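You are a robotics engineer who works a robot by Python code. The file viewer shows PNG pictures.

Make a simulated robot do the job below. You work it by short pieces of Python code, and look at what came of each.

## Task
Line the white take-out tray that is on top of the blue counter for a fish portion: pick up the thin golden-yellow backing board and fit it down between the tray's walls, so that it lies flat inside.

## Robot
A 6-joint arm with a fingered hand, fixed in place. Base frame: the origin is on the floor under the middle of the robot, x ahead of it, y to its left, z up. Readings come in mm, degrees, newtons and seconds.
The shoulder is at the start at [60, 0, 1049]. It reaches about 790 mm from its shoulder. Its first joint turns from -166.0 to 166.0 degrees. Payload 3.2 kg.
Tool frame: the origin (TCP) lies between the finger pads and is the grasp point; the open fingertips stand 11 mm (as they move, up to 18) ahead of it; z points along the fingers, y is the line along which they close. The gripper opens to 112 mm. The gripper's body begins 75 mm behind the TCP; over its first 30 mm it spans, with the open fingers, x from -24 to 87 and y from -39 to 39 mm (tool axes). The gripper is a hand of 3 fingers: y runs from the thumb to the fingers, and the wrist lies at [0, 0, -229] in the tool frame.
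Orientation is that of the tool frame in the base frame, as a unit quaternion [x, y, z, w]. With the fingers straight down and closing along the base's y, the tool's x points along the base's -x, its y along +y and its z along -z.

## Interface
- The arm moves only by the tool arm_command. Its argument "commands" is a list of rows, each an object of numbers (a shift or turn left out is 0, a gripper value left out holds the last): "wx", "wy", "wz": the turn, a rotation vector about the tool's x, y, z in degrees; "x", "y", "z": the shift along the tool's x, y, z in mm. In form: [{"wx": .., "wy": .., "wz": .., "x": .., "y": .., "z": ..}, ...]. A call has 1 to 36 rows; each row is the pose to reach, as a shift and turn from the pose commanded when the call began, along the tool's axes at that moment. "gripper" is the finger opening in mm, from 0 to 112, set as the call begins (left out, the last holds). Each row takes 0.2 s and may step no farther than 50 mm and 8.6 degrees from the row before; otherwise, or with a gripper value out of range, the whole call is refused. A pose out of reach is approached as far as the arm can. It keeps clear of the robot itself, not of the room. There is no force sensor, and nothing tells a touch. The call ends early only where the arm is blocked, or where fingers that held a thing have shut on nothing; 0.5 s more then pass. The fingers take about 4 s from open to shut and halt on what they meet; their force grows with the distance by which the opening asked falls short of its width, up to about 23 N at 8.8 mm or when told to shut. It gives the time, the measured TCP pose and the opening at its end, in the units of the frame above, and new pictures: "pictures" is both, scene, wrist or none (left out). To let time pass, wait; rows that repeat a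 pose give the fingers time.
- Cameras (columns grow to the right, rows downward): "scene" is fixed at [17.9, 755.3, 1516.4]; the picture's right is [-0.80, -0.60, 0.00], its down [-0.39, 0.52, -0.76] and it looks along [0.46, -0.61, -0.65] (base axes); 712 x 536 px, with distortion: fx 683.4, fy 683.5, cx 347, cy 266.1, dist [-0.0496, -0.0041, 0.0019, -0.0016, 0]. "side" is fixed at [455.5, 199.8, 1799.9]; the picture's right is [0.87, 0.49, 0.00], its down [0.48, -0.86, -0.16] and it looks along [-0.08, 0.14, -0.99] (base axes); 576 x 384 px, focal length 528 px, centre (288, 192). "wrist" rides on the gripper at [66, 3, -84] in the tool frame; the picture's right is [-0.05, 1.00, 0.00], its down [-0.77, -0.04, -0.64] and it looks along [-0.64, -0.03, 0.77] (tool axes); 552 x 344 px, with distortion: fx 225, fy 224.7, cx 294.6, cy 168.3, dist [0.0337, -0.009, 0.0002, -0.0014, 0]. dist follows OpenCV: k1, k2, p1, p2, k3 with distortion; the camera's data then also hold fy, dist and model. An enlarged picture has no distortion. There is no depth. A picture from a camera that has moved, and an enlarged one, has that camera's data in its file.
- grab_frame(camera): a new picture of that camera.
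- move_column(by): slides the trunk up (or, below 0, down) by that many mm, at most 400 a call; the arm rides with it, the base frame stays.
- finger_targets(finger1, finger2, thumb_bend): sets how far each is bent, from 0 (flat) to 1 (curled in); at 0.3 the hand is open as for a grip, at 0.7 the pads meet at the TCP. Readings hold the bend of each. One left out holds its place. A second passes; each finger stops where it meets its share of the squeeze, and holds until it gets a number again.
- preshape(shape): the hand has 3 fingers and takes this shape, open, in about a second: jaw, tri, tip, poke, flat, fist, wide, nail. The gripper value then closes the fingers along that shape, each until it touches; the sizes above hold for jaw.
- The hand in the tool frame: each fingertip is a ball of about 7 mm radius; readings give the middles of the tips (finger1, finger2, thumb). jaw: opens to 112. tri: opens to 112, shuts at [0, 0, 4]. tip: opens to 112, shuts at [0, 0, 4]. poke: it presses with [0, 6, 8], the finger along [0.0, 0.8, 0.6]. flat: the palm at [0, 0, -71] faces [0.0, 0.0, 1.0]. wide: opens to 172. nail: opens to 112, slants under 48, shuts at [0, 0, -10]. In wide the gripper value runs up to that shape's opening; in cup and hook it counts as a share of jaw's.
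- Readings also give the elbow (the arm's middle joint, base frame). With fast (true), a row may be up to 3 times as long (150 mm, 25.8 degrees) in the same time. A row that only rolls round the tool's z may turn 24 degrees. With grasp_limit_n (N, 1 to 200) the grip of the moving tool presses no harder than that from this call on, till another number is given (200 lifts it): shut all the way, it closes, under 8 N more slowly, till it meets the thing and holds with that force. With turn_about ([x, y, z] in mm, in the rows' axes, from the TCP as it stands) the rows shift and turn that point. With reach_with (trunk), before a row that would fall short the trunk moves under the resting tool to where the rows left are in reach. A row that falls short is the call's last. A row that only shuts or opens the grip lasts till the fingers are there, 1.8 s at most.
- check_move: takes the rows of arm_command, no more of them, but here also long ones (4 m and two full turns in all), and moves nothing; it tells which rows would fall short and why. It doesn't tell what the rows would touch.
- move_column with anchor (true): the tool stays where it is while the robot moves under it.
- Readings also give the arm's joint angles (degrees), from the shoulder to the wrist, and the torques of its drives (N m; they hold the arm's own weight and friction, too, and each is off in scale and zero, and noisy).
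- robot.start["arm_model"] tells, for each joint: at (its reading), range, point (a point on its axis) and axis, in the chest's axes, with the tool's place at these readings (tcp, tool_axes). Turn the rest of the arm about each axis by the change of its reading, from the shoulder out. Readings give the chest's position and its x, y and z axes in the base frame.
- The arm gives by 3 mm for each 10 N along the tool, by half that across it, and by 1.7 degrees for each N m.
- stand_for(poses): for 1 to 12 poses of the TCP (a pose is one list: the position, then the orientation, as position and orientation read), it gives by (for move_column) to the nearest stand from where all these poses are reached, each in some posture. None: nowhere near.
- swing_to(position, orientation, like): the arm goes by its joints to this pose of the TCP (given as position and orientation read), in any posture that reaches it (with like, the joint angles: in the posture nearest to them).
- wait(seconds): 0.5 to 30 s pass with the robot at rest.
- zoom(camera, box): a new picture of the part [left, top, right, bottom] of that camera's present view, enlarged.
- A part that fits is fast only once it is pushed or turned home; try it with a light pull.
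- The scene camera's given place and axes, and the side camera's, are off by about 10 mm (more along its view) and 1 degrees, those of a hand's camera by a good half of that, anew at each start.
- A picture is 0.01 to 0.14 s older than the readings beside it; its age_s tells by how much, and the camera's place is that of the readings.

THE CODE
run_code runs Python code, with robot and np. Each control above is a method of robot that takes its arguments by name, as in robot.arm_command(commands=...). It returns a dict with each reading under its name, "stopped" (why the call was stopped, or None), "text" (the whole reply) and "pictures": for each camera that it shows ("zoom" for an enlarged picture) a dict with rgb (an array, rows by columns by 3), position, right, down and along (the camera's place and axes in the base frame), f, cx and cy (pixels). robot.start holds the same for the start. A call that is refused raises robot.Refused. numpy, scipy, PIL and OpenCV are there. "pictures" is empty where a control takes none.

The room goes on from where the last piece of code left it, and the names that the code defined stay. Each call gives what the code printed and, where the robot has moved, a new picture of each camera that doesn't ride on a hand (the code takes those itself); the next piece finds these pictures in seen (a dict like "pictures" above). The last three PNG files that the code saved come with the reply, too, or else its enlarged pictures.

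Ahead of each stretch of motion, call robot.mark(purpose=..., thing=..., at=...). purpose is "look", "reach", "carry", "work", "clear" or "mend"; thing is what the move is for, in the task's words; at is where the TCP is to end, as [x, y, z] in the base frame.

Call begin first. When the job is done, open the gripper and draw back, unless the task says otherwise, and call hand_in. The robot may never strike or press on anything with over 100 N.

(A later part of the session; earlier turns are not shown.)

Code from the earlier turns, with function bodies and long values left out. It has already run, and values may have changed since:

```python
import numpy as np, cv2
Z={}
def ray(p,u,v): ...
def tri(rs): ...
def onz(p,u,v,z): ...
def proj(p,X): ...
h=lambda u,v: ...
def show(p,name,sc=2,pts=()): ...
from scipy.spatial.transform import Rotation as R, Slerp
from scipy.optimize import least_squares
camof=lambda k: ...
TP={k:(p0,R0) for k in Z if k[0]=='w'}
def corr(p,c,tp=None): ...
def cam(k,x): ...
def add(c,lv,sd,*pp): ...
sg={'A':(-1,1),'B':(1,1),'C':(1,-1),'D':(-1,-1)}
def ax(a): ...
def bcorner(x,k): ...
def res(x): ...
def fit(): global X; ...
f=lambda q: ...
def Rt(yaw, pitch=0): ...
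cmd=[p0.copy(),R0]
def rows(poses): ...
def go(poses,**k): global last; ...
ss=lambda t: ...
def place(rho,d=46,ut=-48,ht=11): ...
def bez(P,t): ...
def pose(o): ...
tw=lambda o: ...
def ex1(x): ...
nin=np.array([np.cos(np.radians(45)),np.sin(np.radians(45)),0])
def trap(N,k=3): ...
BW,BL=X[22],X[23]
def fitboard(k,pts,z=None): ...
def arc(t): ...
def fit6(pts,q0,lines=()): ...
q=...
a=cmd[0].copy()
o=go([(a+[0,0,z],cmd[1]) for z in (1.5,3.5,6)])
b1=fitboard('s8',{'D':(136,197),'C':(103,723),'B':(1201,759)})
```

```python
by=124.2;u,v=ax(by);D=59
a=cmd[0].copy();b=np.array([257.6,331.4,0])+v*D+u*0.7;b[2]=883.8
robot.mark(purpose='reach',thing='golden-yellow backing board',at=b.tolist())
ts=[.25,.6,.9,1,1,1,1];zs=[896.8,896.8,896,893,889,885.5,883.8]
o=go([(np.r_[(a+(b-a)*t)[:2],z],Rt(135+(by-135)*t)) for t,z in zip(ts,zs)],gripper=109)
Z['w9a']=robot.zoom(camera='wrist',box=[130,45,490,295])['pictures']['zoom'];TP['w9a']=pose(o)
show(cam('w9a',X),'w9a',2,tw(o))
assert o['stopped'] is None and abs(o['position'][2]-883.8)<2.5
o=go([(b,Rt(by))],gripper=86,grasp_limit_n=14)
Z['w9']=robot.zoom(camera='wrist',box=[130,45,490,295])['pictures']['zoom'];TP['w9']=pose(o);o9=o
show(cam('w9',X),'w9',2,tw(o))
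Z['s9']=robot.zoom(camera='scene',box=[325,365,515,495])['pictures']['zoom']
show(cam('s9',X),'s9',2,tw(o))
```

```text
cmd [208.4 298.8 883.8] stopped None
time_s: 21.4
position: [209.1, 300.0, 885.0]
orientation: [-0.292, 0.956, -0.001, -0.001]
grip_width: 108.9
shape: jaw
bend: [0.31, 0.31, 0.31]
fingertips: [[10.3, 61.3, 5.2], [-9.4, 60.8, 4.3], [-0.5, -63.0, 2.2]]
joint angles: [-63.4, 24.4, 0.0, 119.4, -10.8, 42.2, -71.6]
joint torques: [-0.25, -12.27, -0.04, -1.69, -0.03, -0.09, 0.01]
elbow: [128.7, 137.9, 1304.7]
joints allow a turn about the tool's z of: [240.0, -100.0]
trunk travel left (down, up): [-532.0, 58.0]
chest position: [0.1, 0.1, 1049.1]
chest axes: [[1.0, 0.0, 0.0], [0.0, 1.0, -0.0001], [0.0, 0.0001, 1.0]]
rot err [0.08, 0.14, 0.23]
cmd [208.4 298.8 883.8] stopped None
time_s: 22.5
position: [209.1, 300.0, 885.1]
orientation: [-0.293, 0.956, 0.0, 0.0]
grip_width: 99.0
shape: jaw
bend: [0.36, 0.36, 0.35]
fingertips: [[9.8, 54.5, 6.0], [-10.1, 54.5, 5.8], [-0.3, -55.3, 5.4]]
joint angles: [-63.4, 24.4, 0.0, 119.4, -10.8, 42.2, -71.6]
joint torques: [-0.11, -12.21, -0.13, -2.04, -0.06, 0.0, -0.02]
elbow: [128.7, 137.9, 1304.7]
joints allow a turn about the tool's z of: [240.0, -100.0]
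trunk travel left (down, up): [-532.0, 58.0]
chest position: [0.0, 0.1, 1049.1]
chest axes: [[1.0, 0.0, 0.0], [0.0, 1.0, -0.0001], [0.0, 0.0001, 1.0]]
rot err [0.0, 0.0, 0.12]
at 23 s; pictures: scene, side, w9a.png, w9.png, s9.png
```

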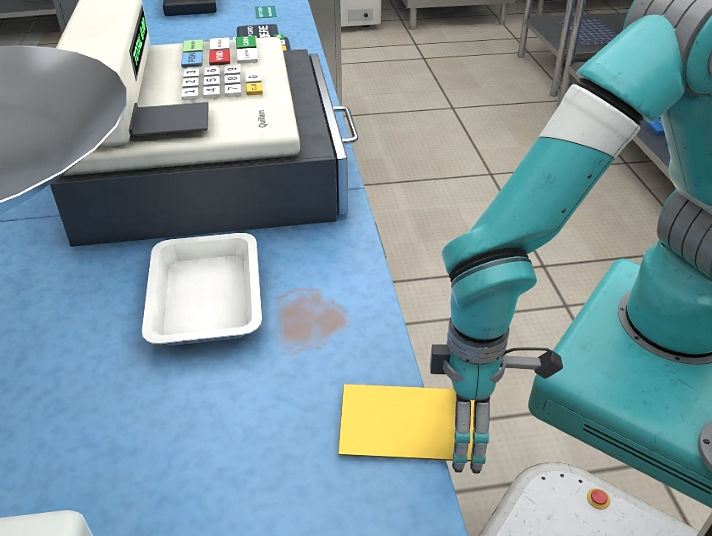

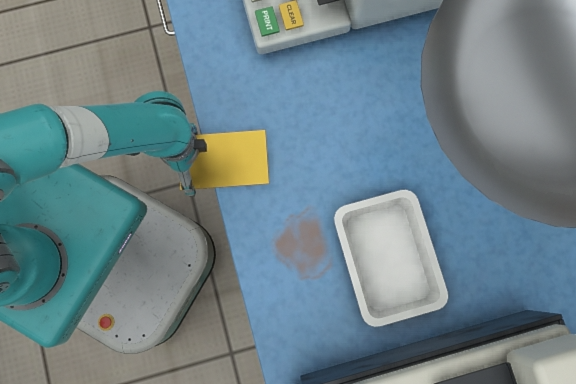

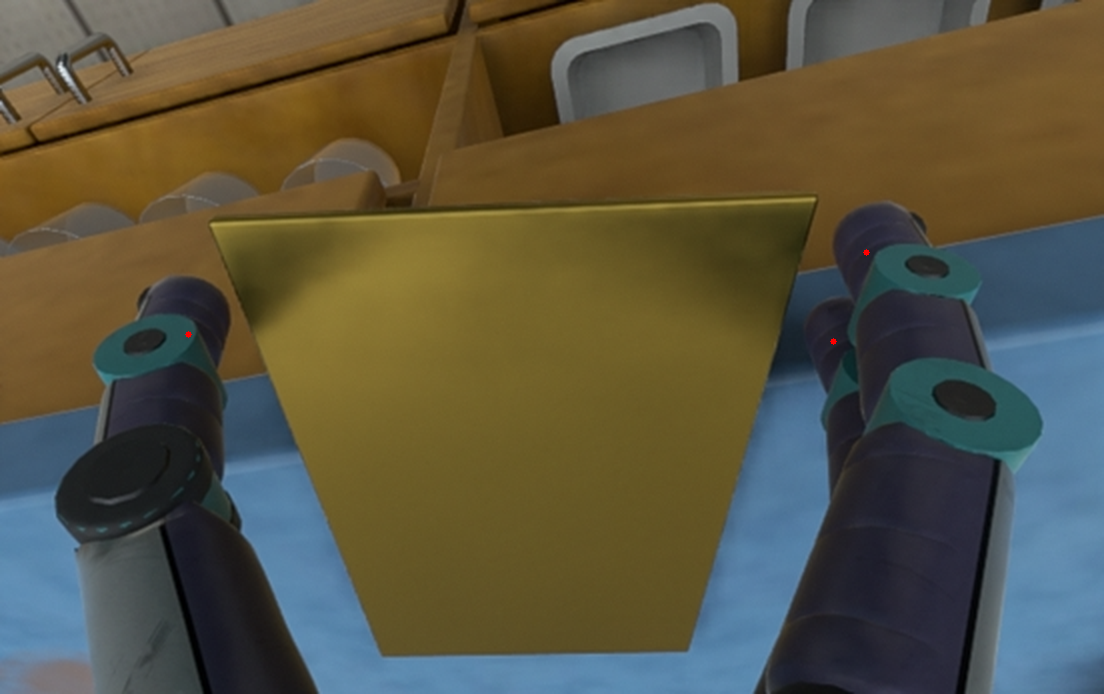

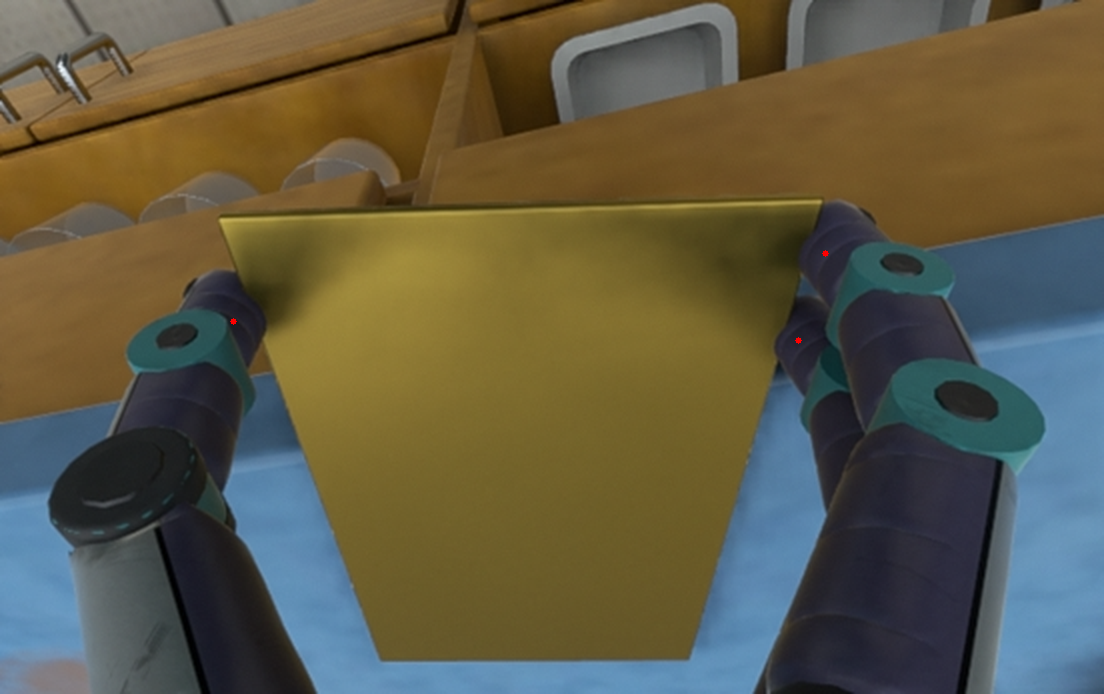

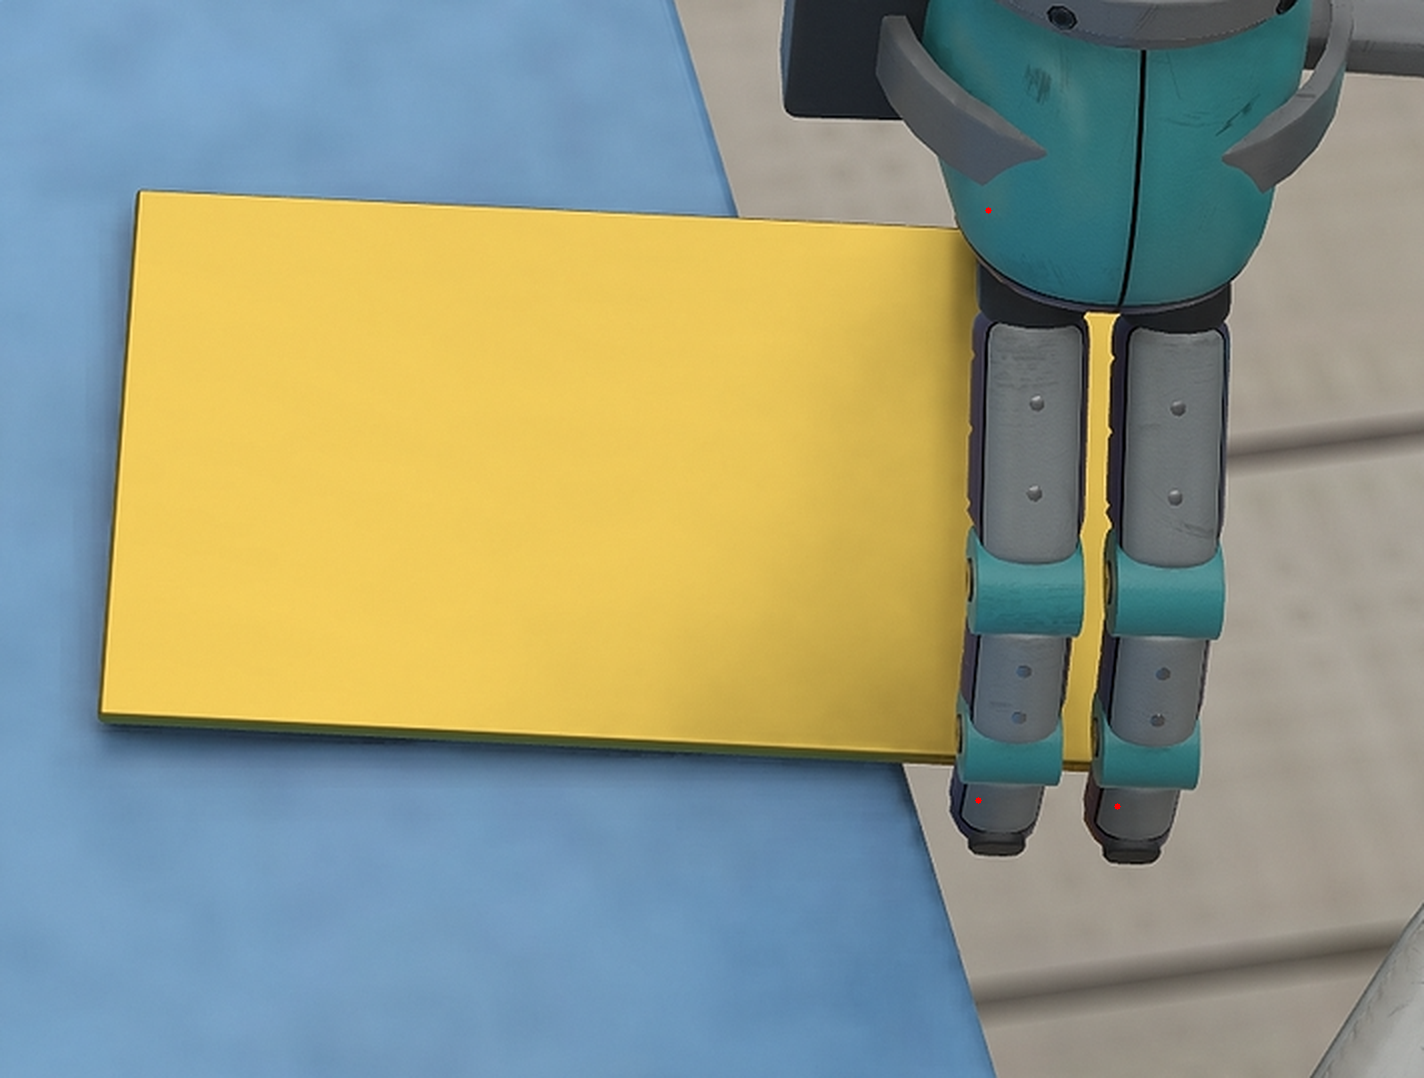

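```python
tu,tv=ax(X[26]);tc=np.array([X[24],X[25],X[34]])
pf,rf=place(20,59);print(pf)
robot.mark(purpose='carry',thing='golden-yellow backing board',at=pf.tolist())
a=cmd[0].copy();b=np.array([275,313,935.])
ts=[0,0,0,.1,.35,.65,.9,1];zs=[887,894,903,913,923,930,934,935]
o=go([(np.r_[(a+(b-a)*t)[:2],z],Rt(by-16*t)) for t,z in zip(ts,zs)])
Z['w10']=robot.zoom(camera='wrist',box=[130,45,490,295])['pictures']['zoom'];TP['w10']=pose(o);o10=o
show(cam('w10',X),'w10',2,tw(o))
Z['s10']=robot.zoom(camera='scene',box=[260,290,460,440])['pictures']['zoom']
show(cam('s10',X),'s10',2,tw(o))
```

```text
[555.5 367.2 920.2]
cmd [275. 313. 935.] stopped None
time_s: 24.7
position: [276.7, 313.1, 933.0]
orientation: [-0.16, 0.987, -0.002, 0.001]
grip_width: 98.0
shape: jaw
bend: [0.36, 0.36, 0.35]
fingertips: [[10.2, 54.1, 5.1], [-10.1, 54.5, 5.8], [-0.3, -55.3, 5.4]]
joint angles: [-55.5, 25.3, 0.0, 104.1, -16.1, 59.3, -68.6]
joint torques: [-0.58, -13.75, 0.02, -2.26, 0.02, -0.02, -0.02]
elbow: [146.9, 128.9, 1301.6]
joints allow a turn about the tool's z of: [240.0, -100.0]
trunk travel left (down, up): [-532.0, 58.0]
chest position: [0.1, 0.0, 1049.1]
chest axes: [[1.0, 0.0, 0.0], [0.0, 1.0, -0.0001], [0.0, 0.0001, 1.0]]
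rot err [0.24, -0.08, -0.22]
at 25 s; pictures: scene, side, w10.png, s10.png
```

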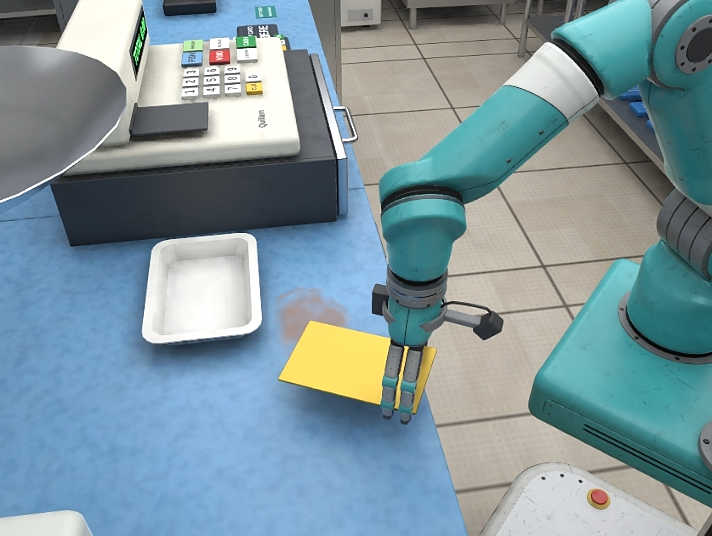

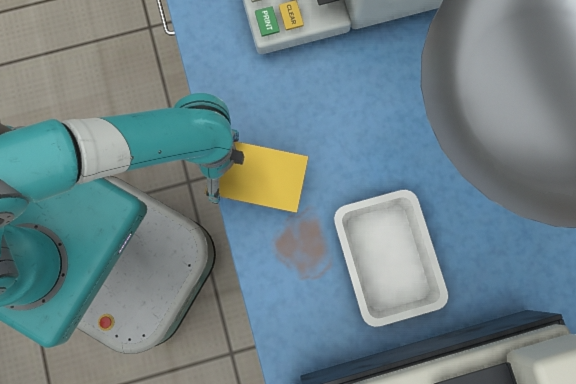

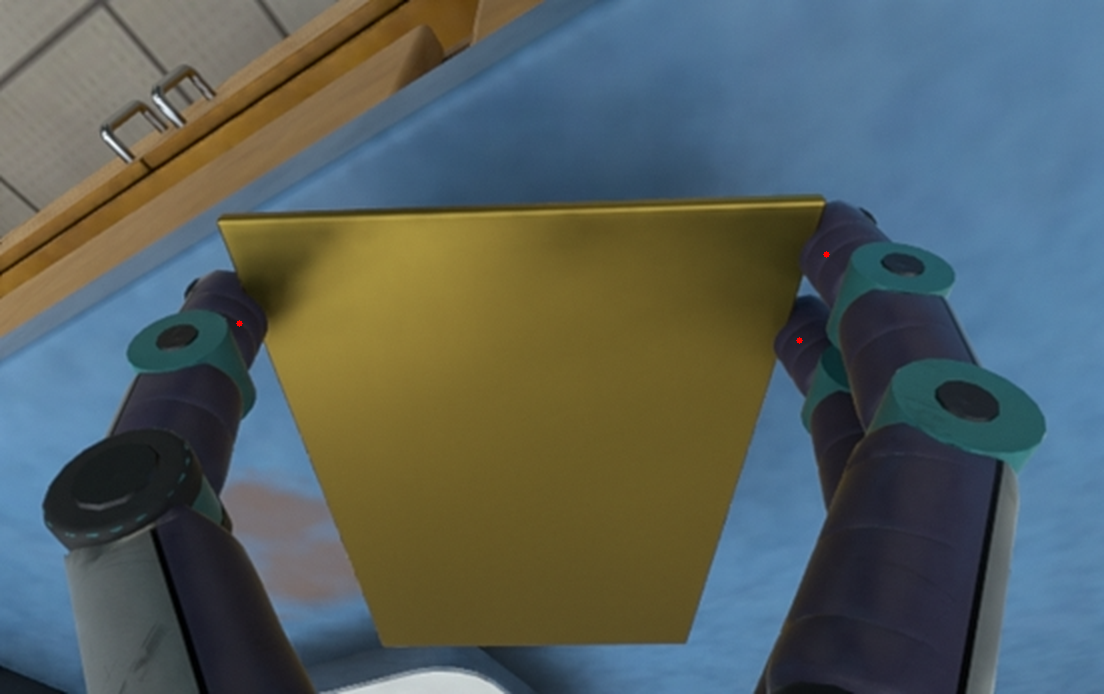

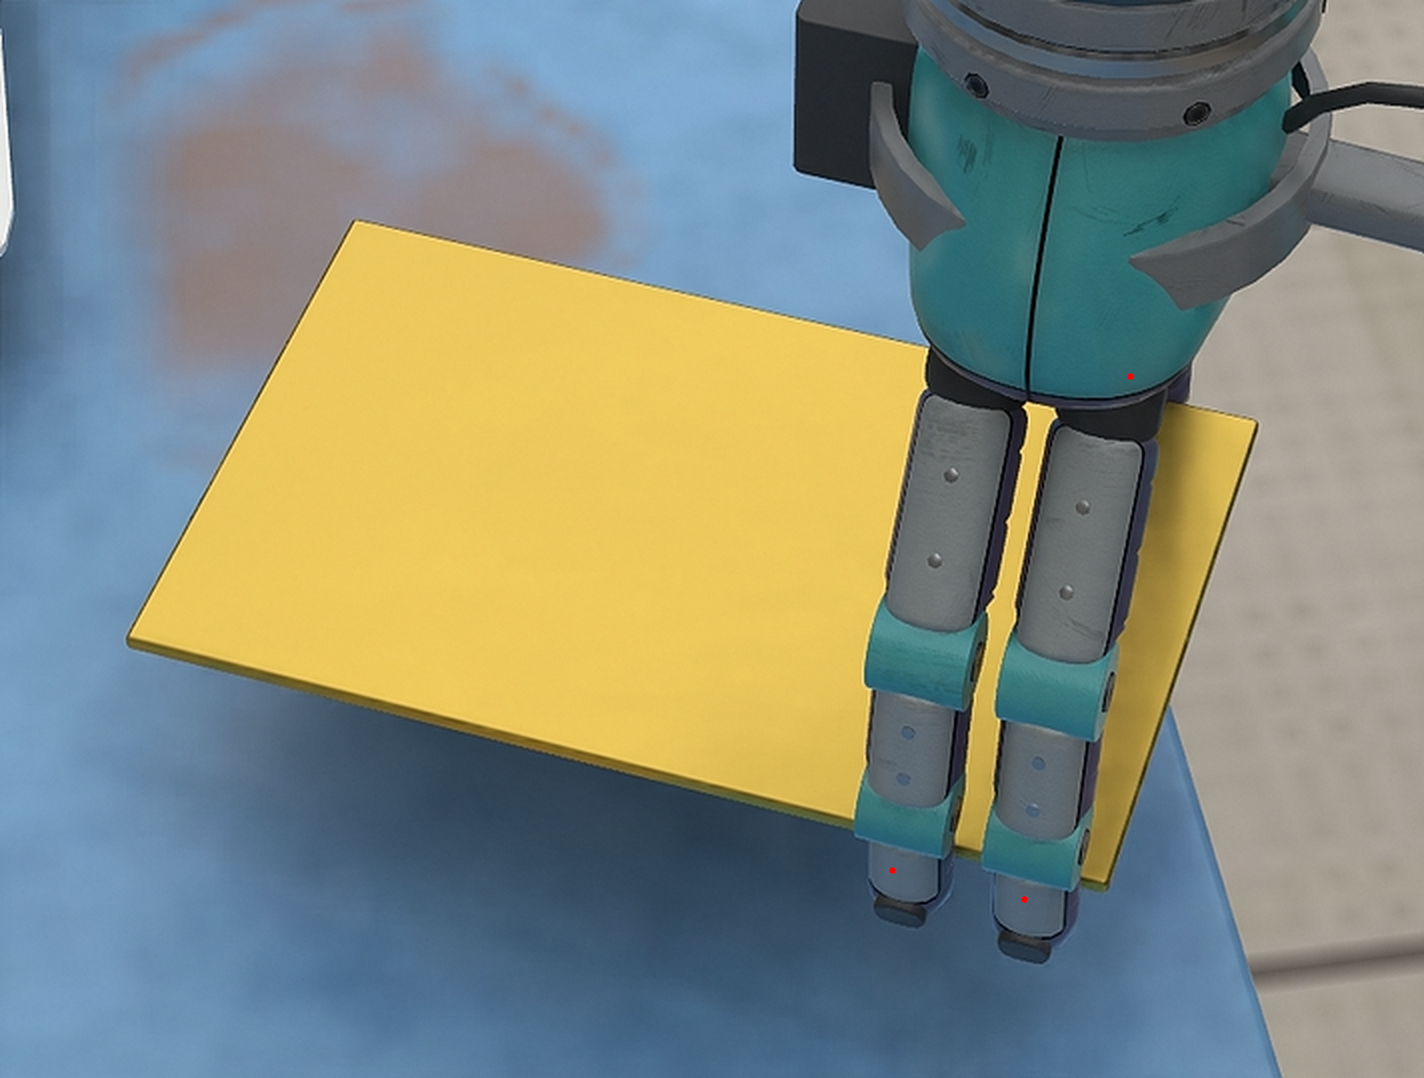

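```python
q=fit6([('s10','D',(354,220)),('s10','C',(127,637)),('s10','B',(1110,883)),('s10','A',(1259,421)),('w10','A',(218,220)),('w10','B',(825,201)),('w10','C',(687,642)),('w10','D',(384,647))],[330,331,930,108,0,0])
def intool(q,tp):
    return tp[1].inv().apply(q[:3]-tp[0]),tp[1].inv()*R.from_euler('ZXY',q[3:6],degrees=True)
bt,br=intool(q,pose(o10));print(bt)
a=cmd[0].copy();ra=cmd[1];b=pf+[0,0,30]
sl=Slerp([0,1],R.concatenate([ra,rf]))
poses=[(bez([a,a+[70,25,40],b+[-50,-5,25],b],t),sl(t)) for t in trap(14,4)]
for p,r in poses:
    print(round(min((p+r.apply(bt+br.apply([sg[n][0]*BW/2,sg[n][1]*BL/2,-3])))[2] for n in 'ABCD')),round((p+r.apply([0,-56,12]))[2]),round(np.linalg.norm(p-r.apply([0,0,229])-[60,0,1049])),end=' | ')
ck=robot.check_move(commands=rows(poses))['text'];print(ck)
assert ck.startswith('every')
o=go(poses)
Z['w11']=robot.zoom(camera='wrist',box=[130,20,490,290])['pictures']['zoom'];TP['w11']=pose(o);o11=o
show(cam('w11',X),'w11',2,tw(o))
Z['s11']=robot.zoom(camera='scene',box=[120,215,290,365])['pictures']['zoom']
show(cam('s11',X),'s11',2,tw(o))
Z['d11']=robot.zoom(camera='side',box=[310,180,470,335])['pictures']['zoom']
show(cam('d11',X),'d11',2,tw(o))
```

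```text
[330.8 330.5 929.5 108.1   0.7   0.1] [ 0.9 -0.5  1.2 -0.2 -0.2 -0.  -0.2 -0.1  0.9  0.8 -0.5  0.2  0.2  0.
  0.8 -0.3]
[-56.9  -0.5   3.6]
929 925 399 | 934 929 405 | 940 934 415 | 945 939 430 | 949 943 448 | 951 945 466 | 952 945 485 | 950 944 503 | 947 941 519 | 943 936 533 | 937 930 544 | 932 925 549 | 928 921 551 | 926 920 552 | every row is in reach
fingertips at the last pose, as now bent (base frame): [[587.0, 412.0, 963.0], [601.0, 397.0, 963.0], [521.0, 332.0, 926.0]]
cmd [555.5 367.2 950.2] stopped None
time_s: 27.8
position: [556.1, 366.9, 950.6]
orientation: [0.375, 0.911, 0.158, 0.067]
grip_width: 97.6
shape: jaw
bend: [0.36, 0.36, 0.35]
fingertips: [[9.9, 54.1, 5.6], [-10.1, 54.5, 5.8], [-0.2, -55.0, 3.5]]
joint angles: [-35.3, 62.1, 0.0, 33.5, -18.0, 76.6, -32.5]
joint torques: [-0.05, -22.05, -0.16, -3.02, 0.04, -0.26, 0.02]
elbow: [286.3, 160.4, 1156.7]
joints allow a turn about the tool's z of: [200.0, -140.0]
trunk travel left (down, up): [-532.0, 58.0]
chest position: [0.1, 0.1, 1049.1]
chest axes: [[1.0, 0.0, 0.0], [0.0, 1.0, -0.0002], [0.0, 0.0002, 1.0]]
rot err [0.24, -0.13, -0.25]
at 28 s; pictures: scene, side, w11.png, s11.png, d11.png
```

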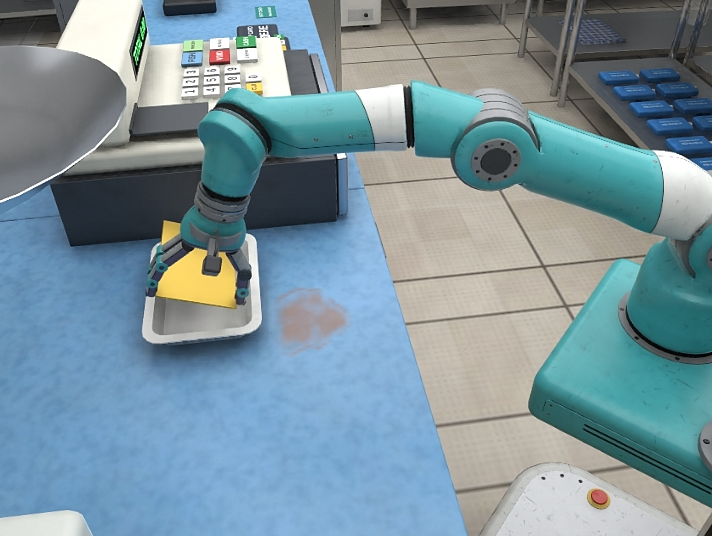

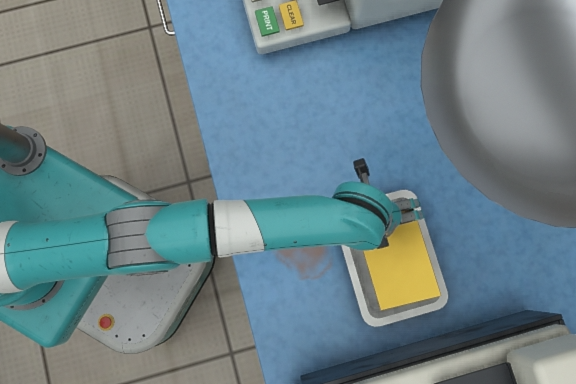

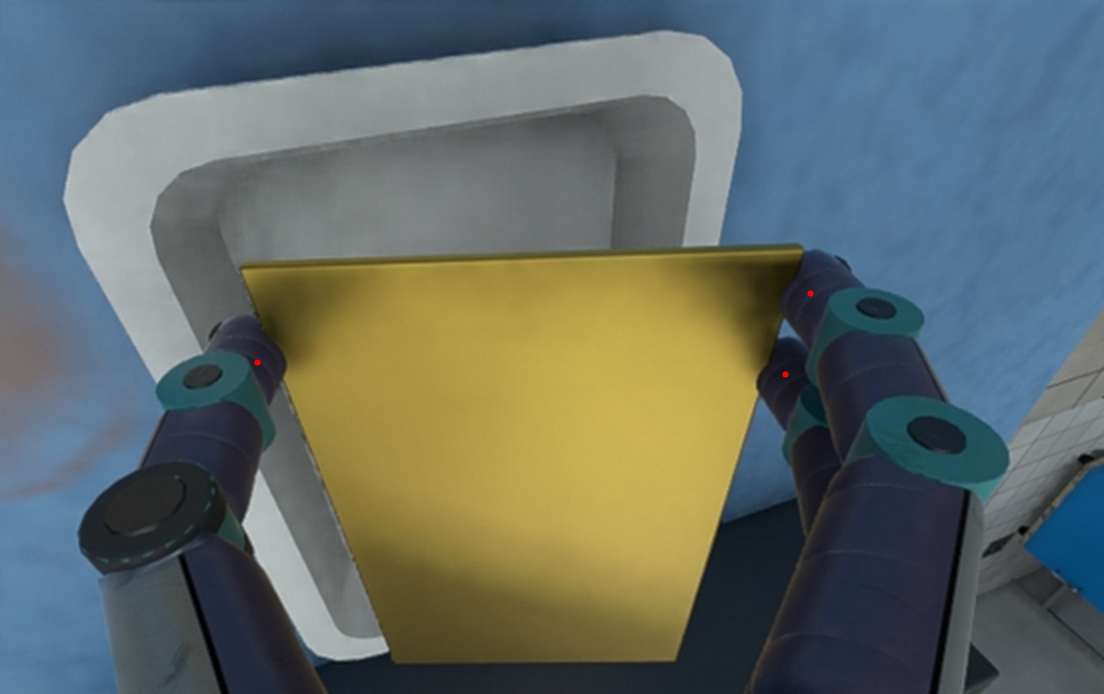

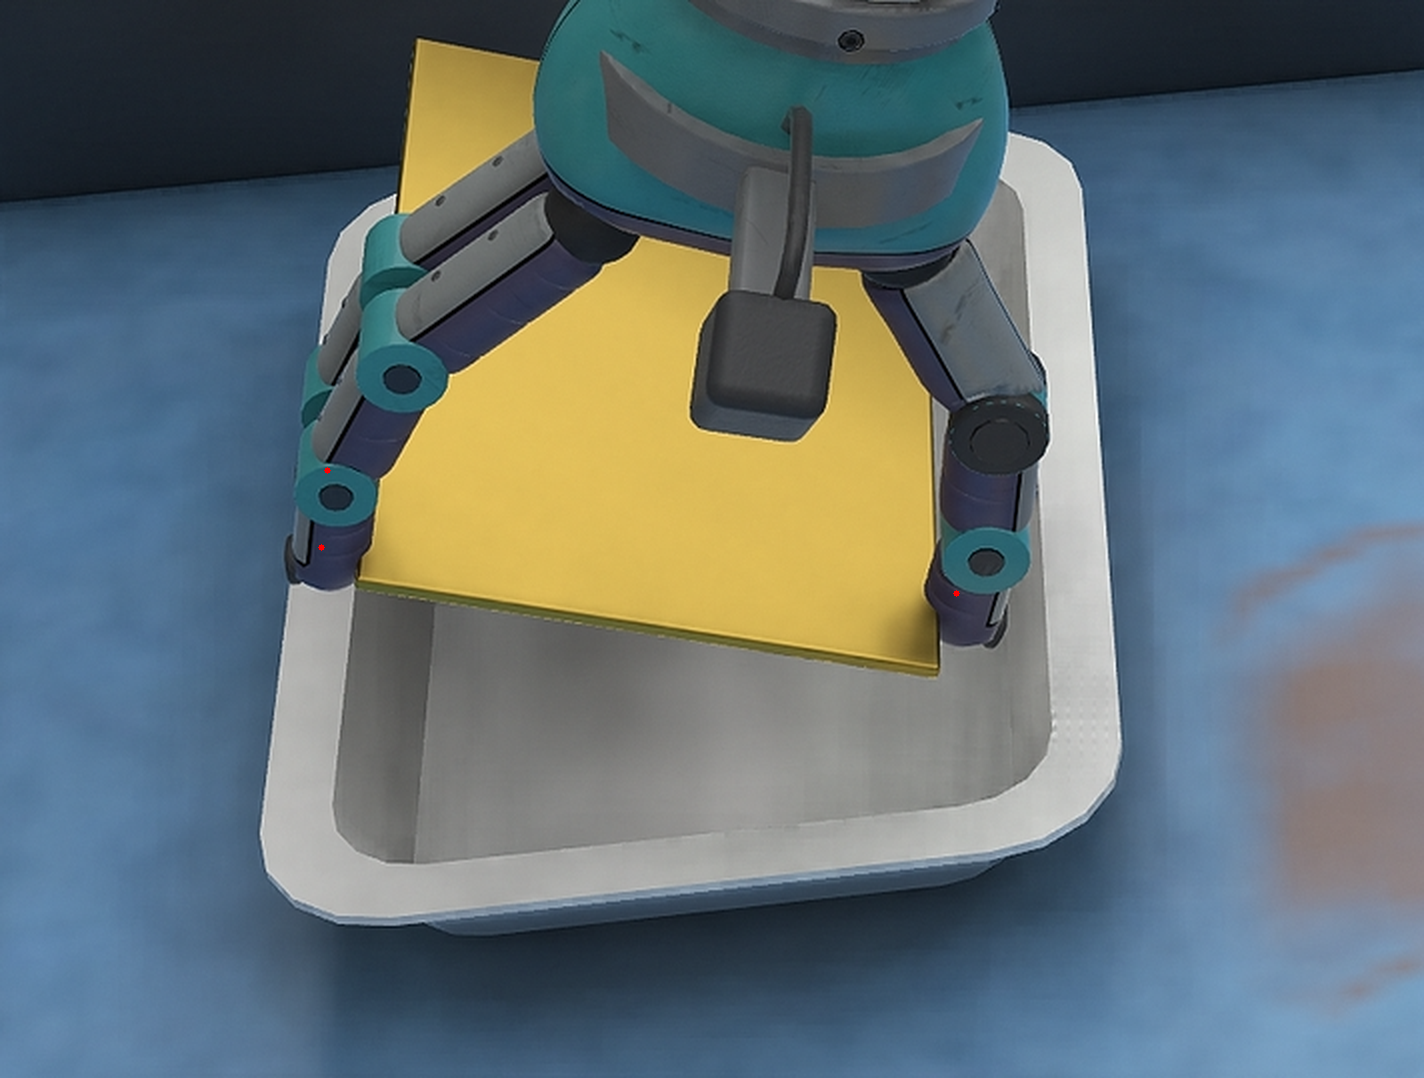

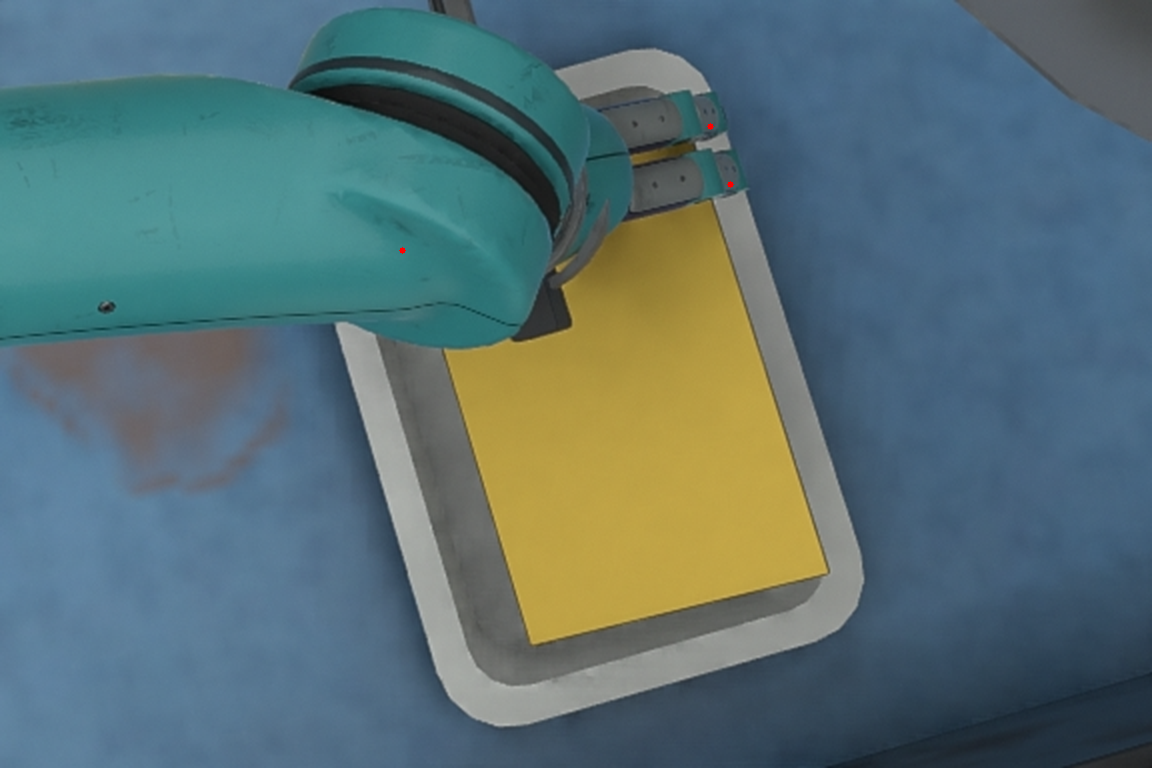

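```python
def T(p): d=np.array(p)-tc;return np.array([d@tu,d@tv,d[2]])
def corners(q): return {n:q[:3]+R.from_euler('ZXY',q[3:6],degrees=True).apply([sg[n][0]*BW/2,sg[n][1]*BL/2,0]) for n in 'ABCD'}
q0=[596,327,945,45,0,-20]
qa=fit6([('s11','C',(416,39)),('s11','B',(356,578)),('s11','A',(939,667)),('d11','C',(829,573)),('d11','D',(531,646))],q0,[('d11','BC',(713,203)),('d11','AD',(444,350))])
qb=fit6([('w11','A',(241,269)),('w11','B',(804,250)),('w11','C',(676,661)),('w11','D',(394,663))],q0)
for q in(qa,qb): print(T(q[:3]),{n:T(p) for n,p in corners(q).items()})
c=cam('w11',X)
for nm,z,pp in[('o-u',X[27],[(64,200),(150,385),(305,640)]),('i-u',X[27],[(151,228),(200,350),(335,625)]),('o+u',X[27],[(742,105),(720,243)]),('i+u',X[27],[(695,150),(683,245)]),('o+v',X[27],[(165,94),(655,31)]),('i+v',X[27],[(225,159),(630,97)]),('f+u',X[34],[(616,160),(612,247)]),('f-u',X[34],[(222,225)]),('i-v',X[27],[(375,638)])]:
    print(nm,[T(onz(c,*h(*uv),z)) for uv in pp])
th,e=tri([ray(cam('s11',X),*h(965,608)),ray(c,*h(243,358))]);print('thumb',T(th),e,T(tw(o11)[2]))
print(X[28:34]/2)
```

```text
[596.6 325.5 947.2  45.1   0.9 -19.8] [ 0.  -0.   0.2  0.1 -0.3 -0.1 -0.   0.1  0.1 -0.2 -0.1 -0.1]
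[596.8 326.1 947.5  45.1   0.8 -20.1] [-0.1 -0.1  0.   0.1 -0.1 -0.   0.2  0.1]
[ 1.6  0.4 62.6] {'A': array([-44.9,  79.7,  47.1]), 'B': array([48. , 79.3, 80.5]), 'C': array([ 48.2, -78.9,  78.1]), 'D': array([-44.7, -78.5,  44.7])}
[ 2.2  0.7 62.9] {'A': array([-44.2,  80. ,  47. ]), 'B': array([48.5, 79.6, 80.9]), 'C': array([ 48.6, -78.5,  78.8]), 'D': array([-44.1, -78.2,  44.9])}
o-u [array([-72.3,  89.5,  25.3]), array([-75.5,  45.9,  25.3]), array([-73.5, -77.3,  25.3])]
i-u [array([-60.7,  81.7,  25.3]), array([-62.4,  52.2,  25.3]), array([-61.9, -74.2,  25.3])]
o+u [array([74.7, 86.9, 25.3]), array([76.3, 49.8, 25.3])]
i+u [array([63.1, 77.8, 25.3]), array([63.9, 51.8, 25.3])]
o+v [array([-49.1, 104.7,  25.3]), array([ 48.5, 105.1,  25.3])]
i+v [array([-43.2,  92.4,  25.3]), array([43.6, 92.6, 25.3])]
f+u [array([54.9, 68.8,  0. ]), array([55.6, 41.2,  0. ])]
f-u [array([-52.3,  70. ,   0. ])]
i-v [array([-50.7, -92.1,  25.3])]
thumb [-50.2  58.9  42. ] [0.8, 0.8] [-48.3  57.9  44.1]
[ 75.  104.5  62.6  92.4  54.   83.5]
at 28 s; pictures: none, as the robot has not moved
```

```python
a=cmd[0].copy();b=a+tu*0.8-tv*0.4+[0,0,-31.5]
robot.mark(purpose='carry',thing='golden-yellow backing board',at=b.tolist())
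o=go([(a+(b-a)*t,rf) for t in (.15,.4,.65,.85,.96,1)])
Z['w12']=robot.zoom(camera='wrist',box=[110,20,490,310])['pictures']['zoom'];TP['w12']=pose(o);o12=o
show(cam('w12',X),'w12',2,tw(o))
Z['s12']=robot.zoom(camera='scene',box=[120,215,290,365])['pictures']['zoom']
show(cam('s12',X),'s12',2,tw(o))
Z['d12']=robot.zoom(camera='side',box=[310,180,470,335])['pictures']['zoom']
show(cam('d12',X),'d12',2,tw(o))
```

```text
cmd [556.4 367.5 918.7] stopped None
time_s: 29.3
position: [558.2, 367.9, 919.2]
orientation: [0.375, 0.911, 0.159, 0.067]
grip_width: 97.6
shape: jaw
bend: [0.36, 0.36, 0.35]
fingertips: [[9.9, 54.1, 5.6], [-10.1, 54.5, 5.8], [-0.2, -55.0, 3.5]]
joint angles: [-35.2, 63.4, 0.0, 37.7, -15.5, 69.7, -30.6]
joint torques: [-0.44, -22.11, 0.02, -2.54, 0.03, -0.24, -0.01]
elbow: [287.7, 163.4, 1151.7]
joints allow a turn about the tool's z of: [200.0, -140.0]
trunk travel left (down, up): [-532.0, 58.0]
chest position: [0.1, 0.0, 1049.1]
chest axes: [[1.0, 0.0, 0.0], [0.0, 1.0, -0.0001], [0.0, 0.0001, 1.0]]
rot err [0.13, -0.08, -0.25]
at 29 s; pictures: scene, side, w12.png, s12.png, d12.png
```

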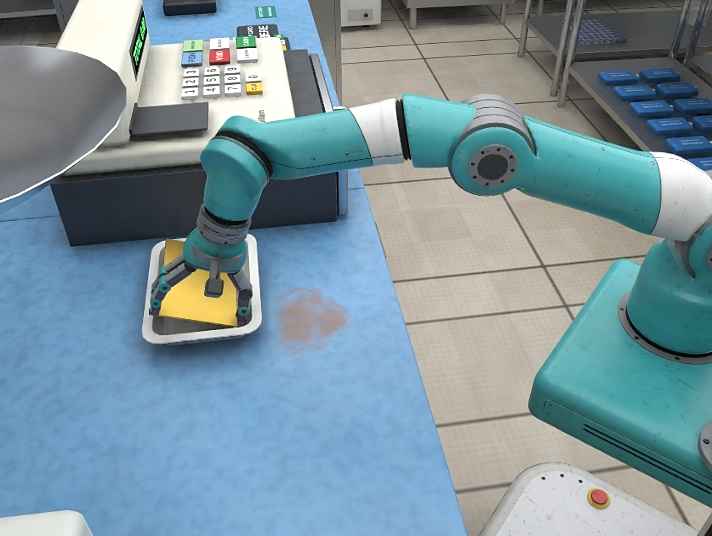

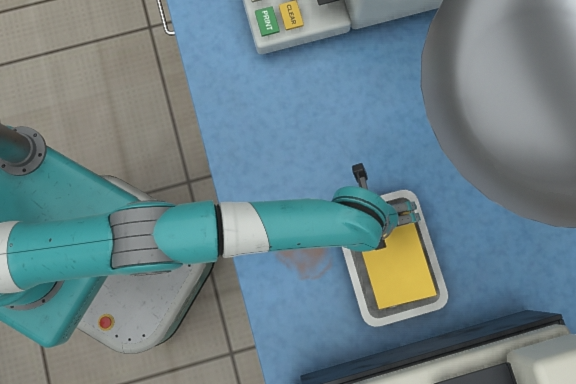

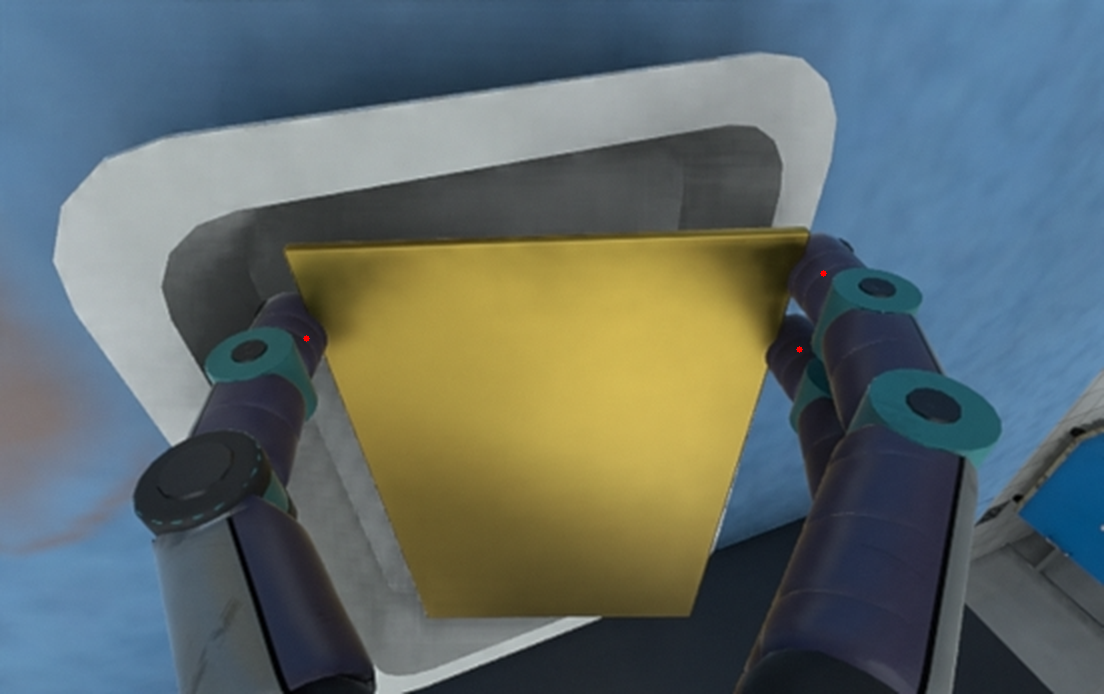

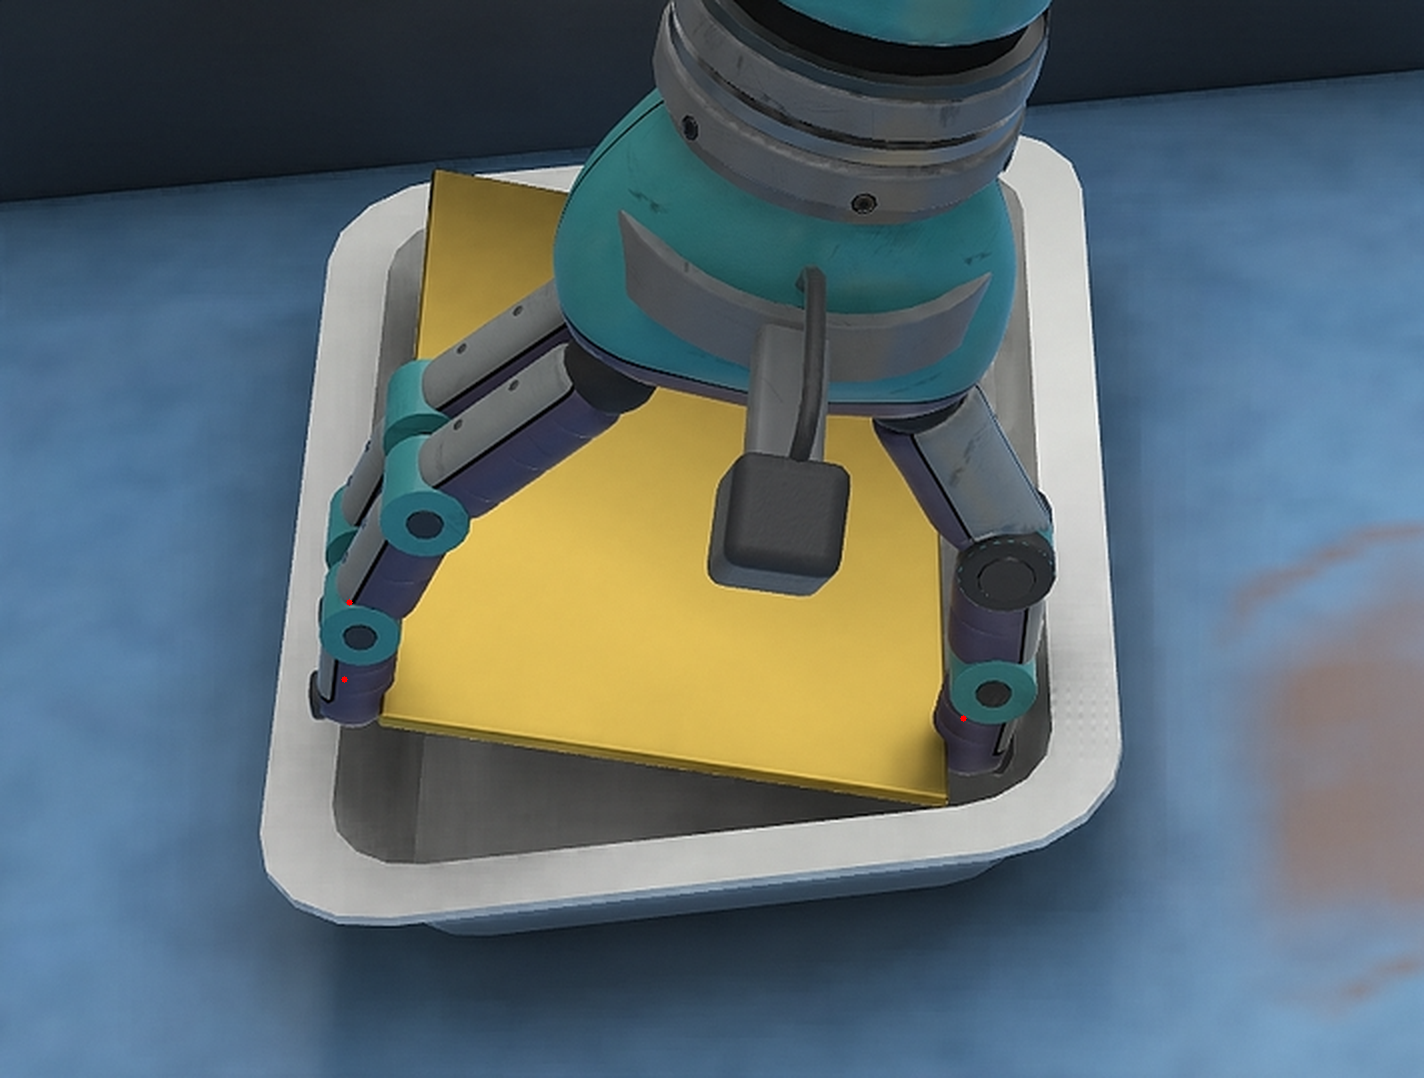

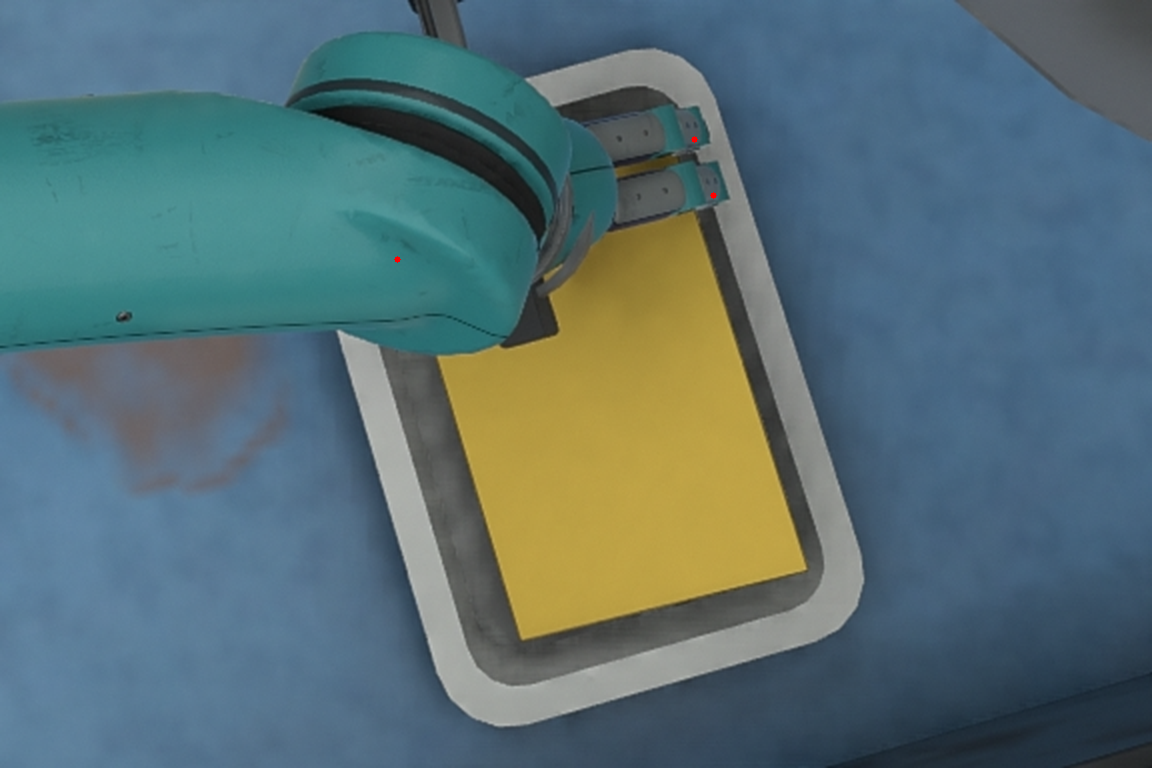

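```python
robot.mark(purpose='clear',thing='golden-yellow backing board',at=cmd[0].tolist())
o=robot.finger_targets(finger1=0.3,finger2=0.3);print(o['text'][:420])
Z['w13']=robot.zoom(camera='wrist',box=[110,20,490,310])['pictures']['zoom'];TP['w13']=pose(o);o13=o
show(cam('w13',X),'w13',2,tw(o))
Z['s13']=robot.zoom(camera='scene',box=[120,215,290,365])['pictures']['zoom']
show(cam('s13',X),'s13',2,tw(o))
Z['d13']=robot.zoom(camera='side',box=[310,180,470,335])['pictures']['zoom']
show(cam('d13',X),'d13',2,tw(o))
```

```text
time_s: 30.6
position: [558.1, 367.9, 919.3]
orientation: [0.375, 0.911, 0.158, 0.067]
grip_width: 105.2
shape: fingers
bend: [0.28, 0.3, 0.35]
fingertips: [[9.8, 63.7, 4.4], [-10.1, 63.2, 4.9], [-0.6, -56.3, 4.0]]
joint angles: [-35.2, 63.4, 0.0, 37.7, -15.5, 69.7, -30.6]
joint torques: [-0.22, -21.61, -0.18, -2.93, -0.03, -0.19, -0.01]
elbow: [287.7, 163.4, 1151.7]
trunk travel left (down, up): [-532.0, 58.0]
chest
at 31 s; pictures: scene, side, w13.png, s13.png, d13.png
```

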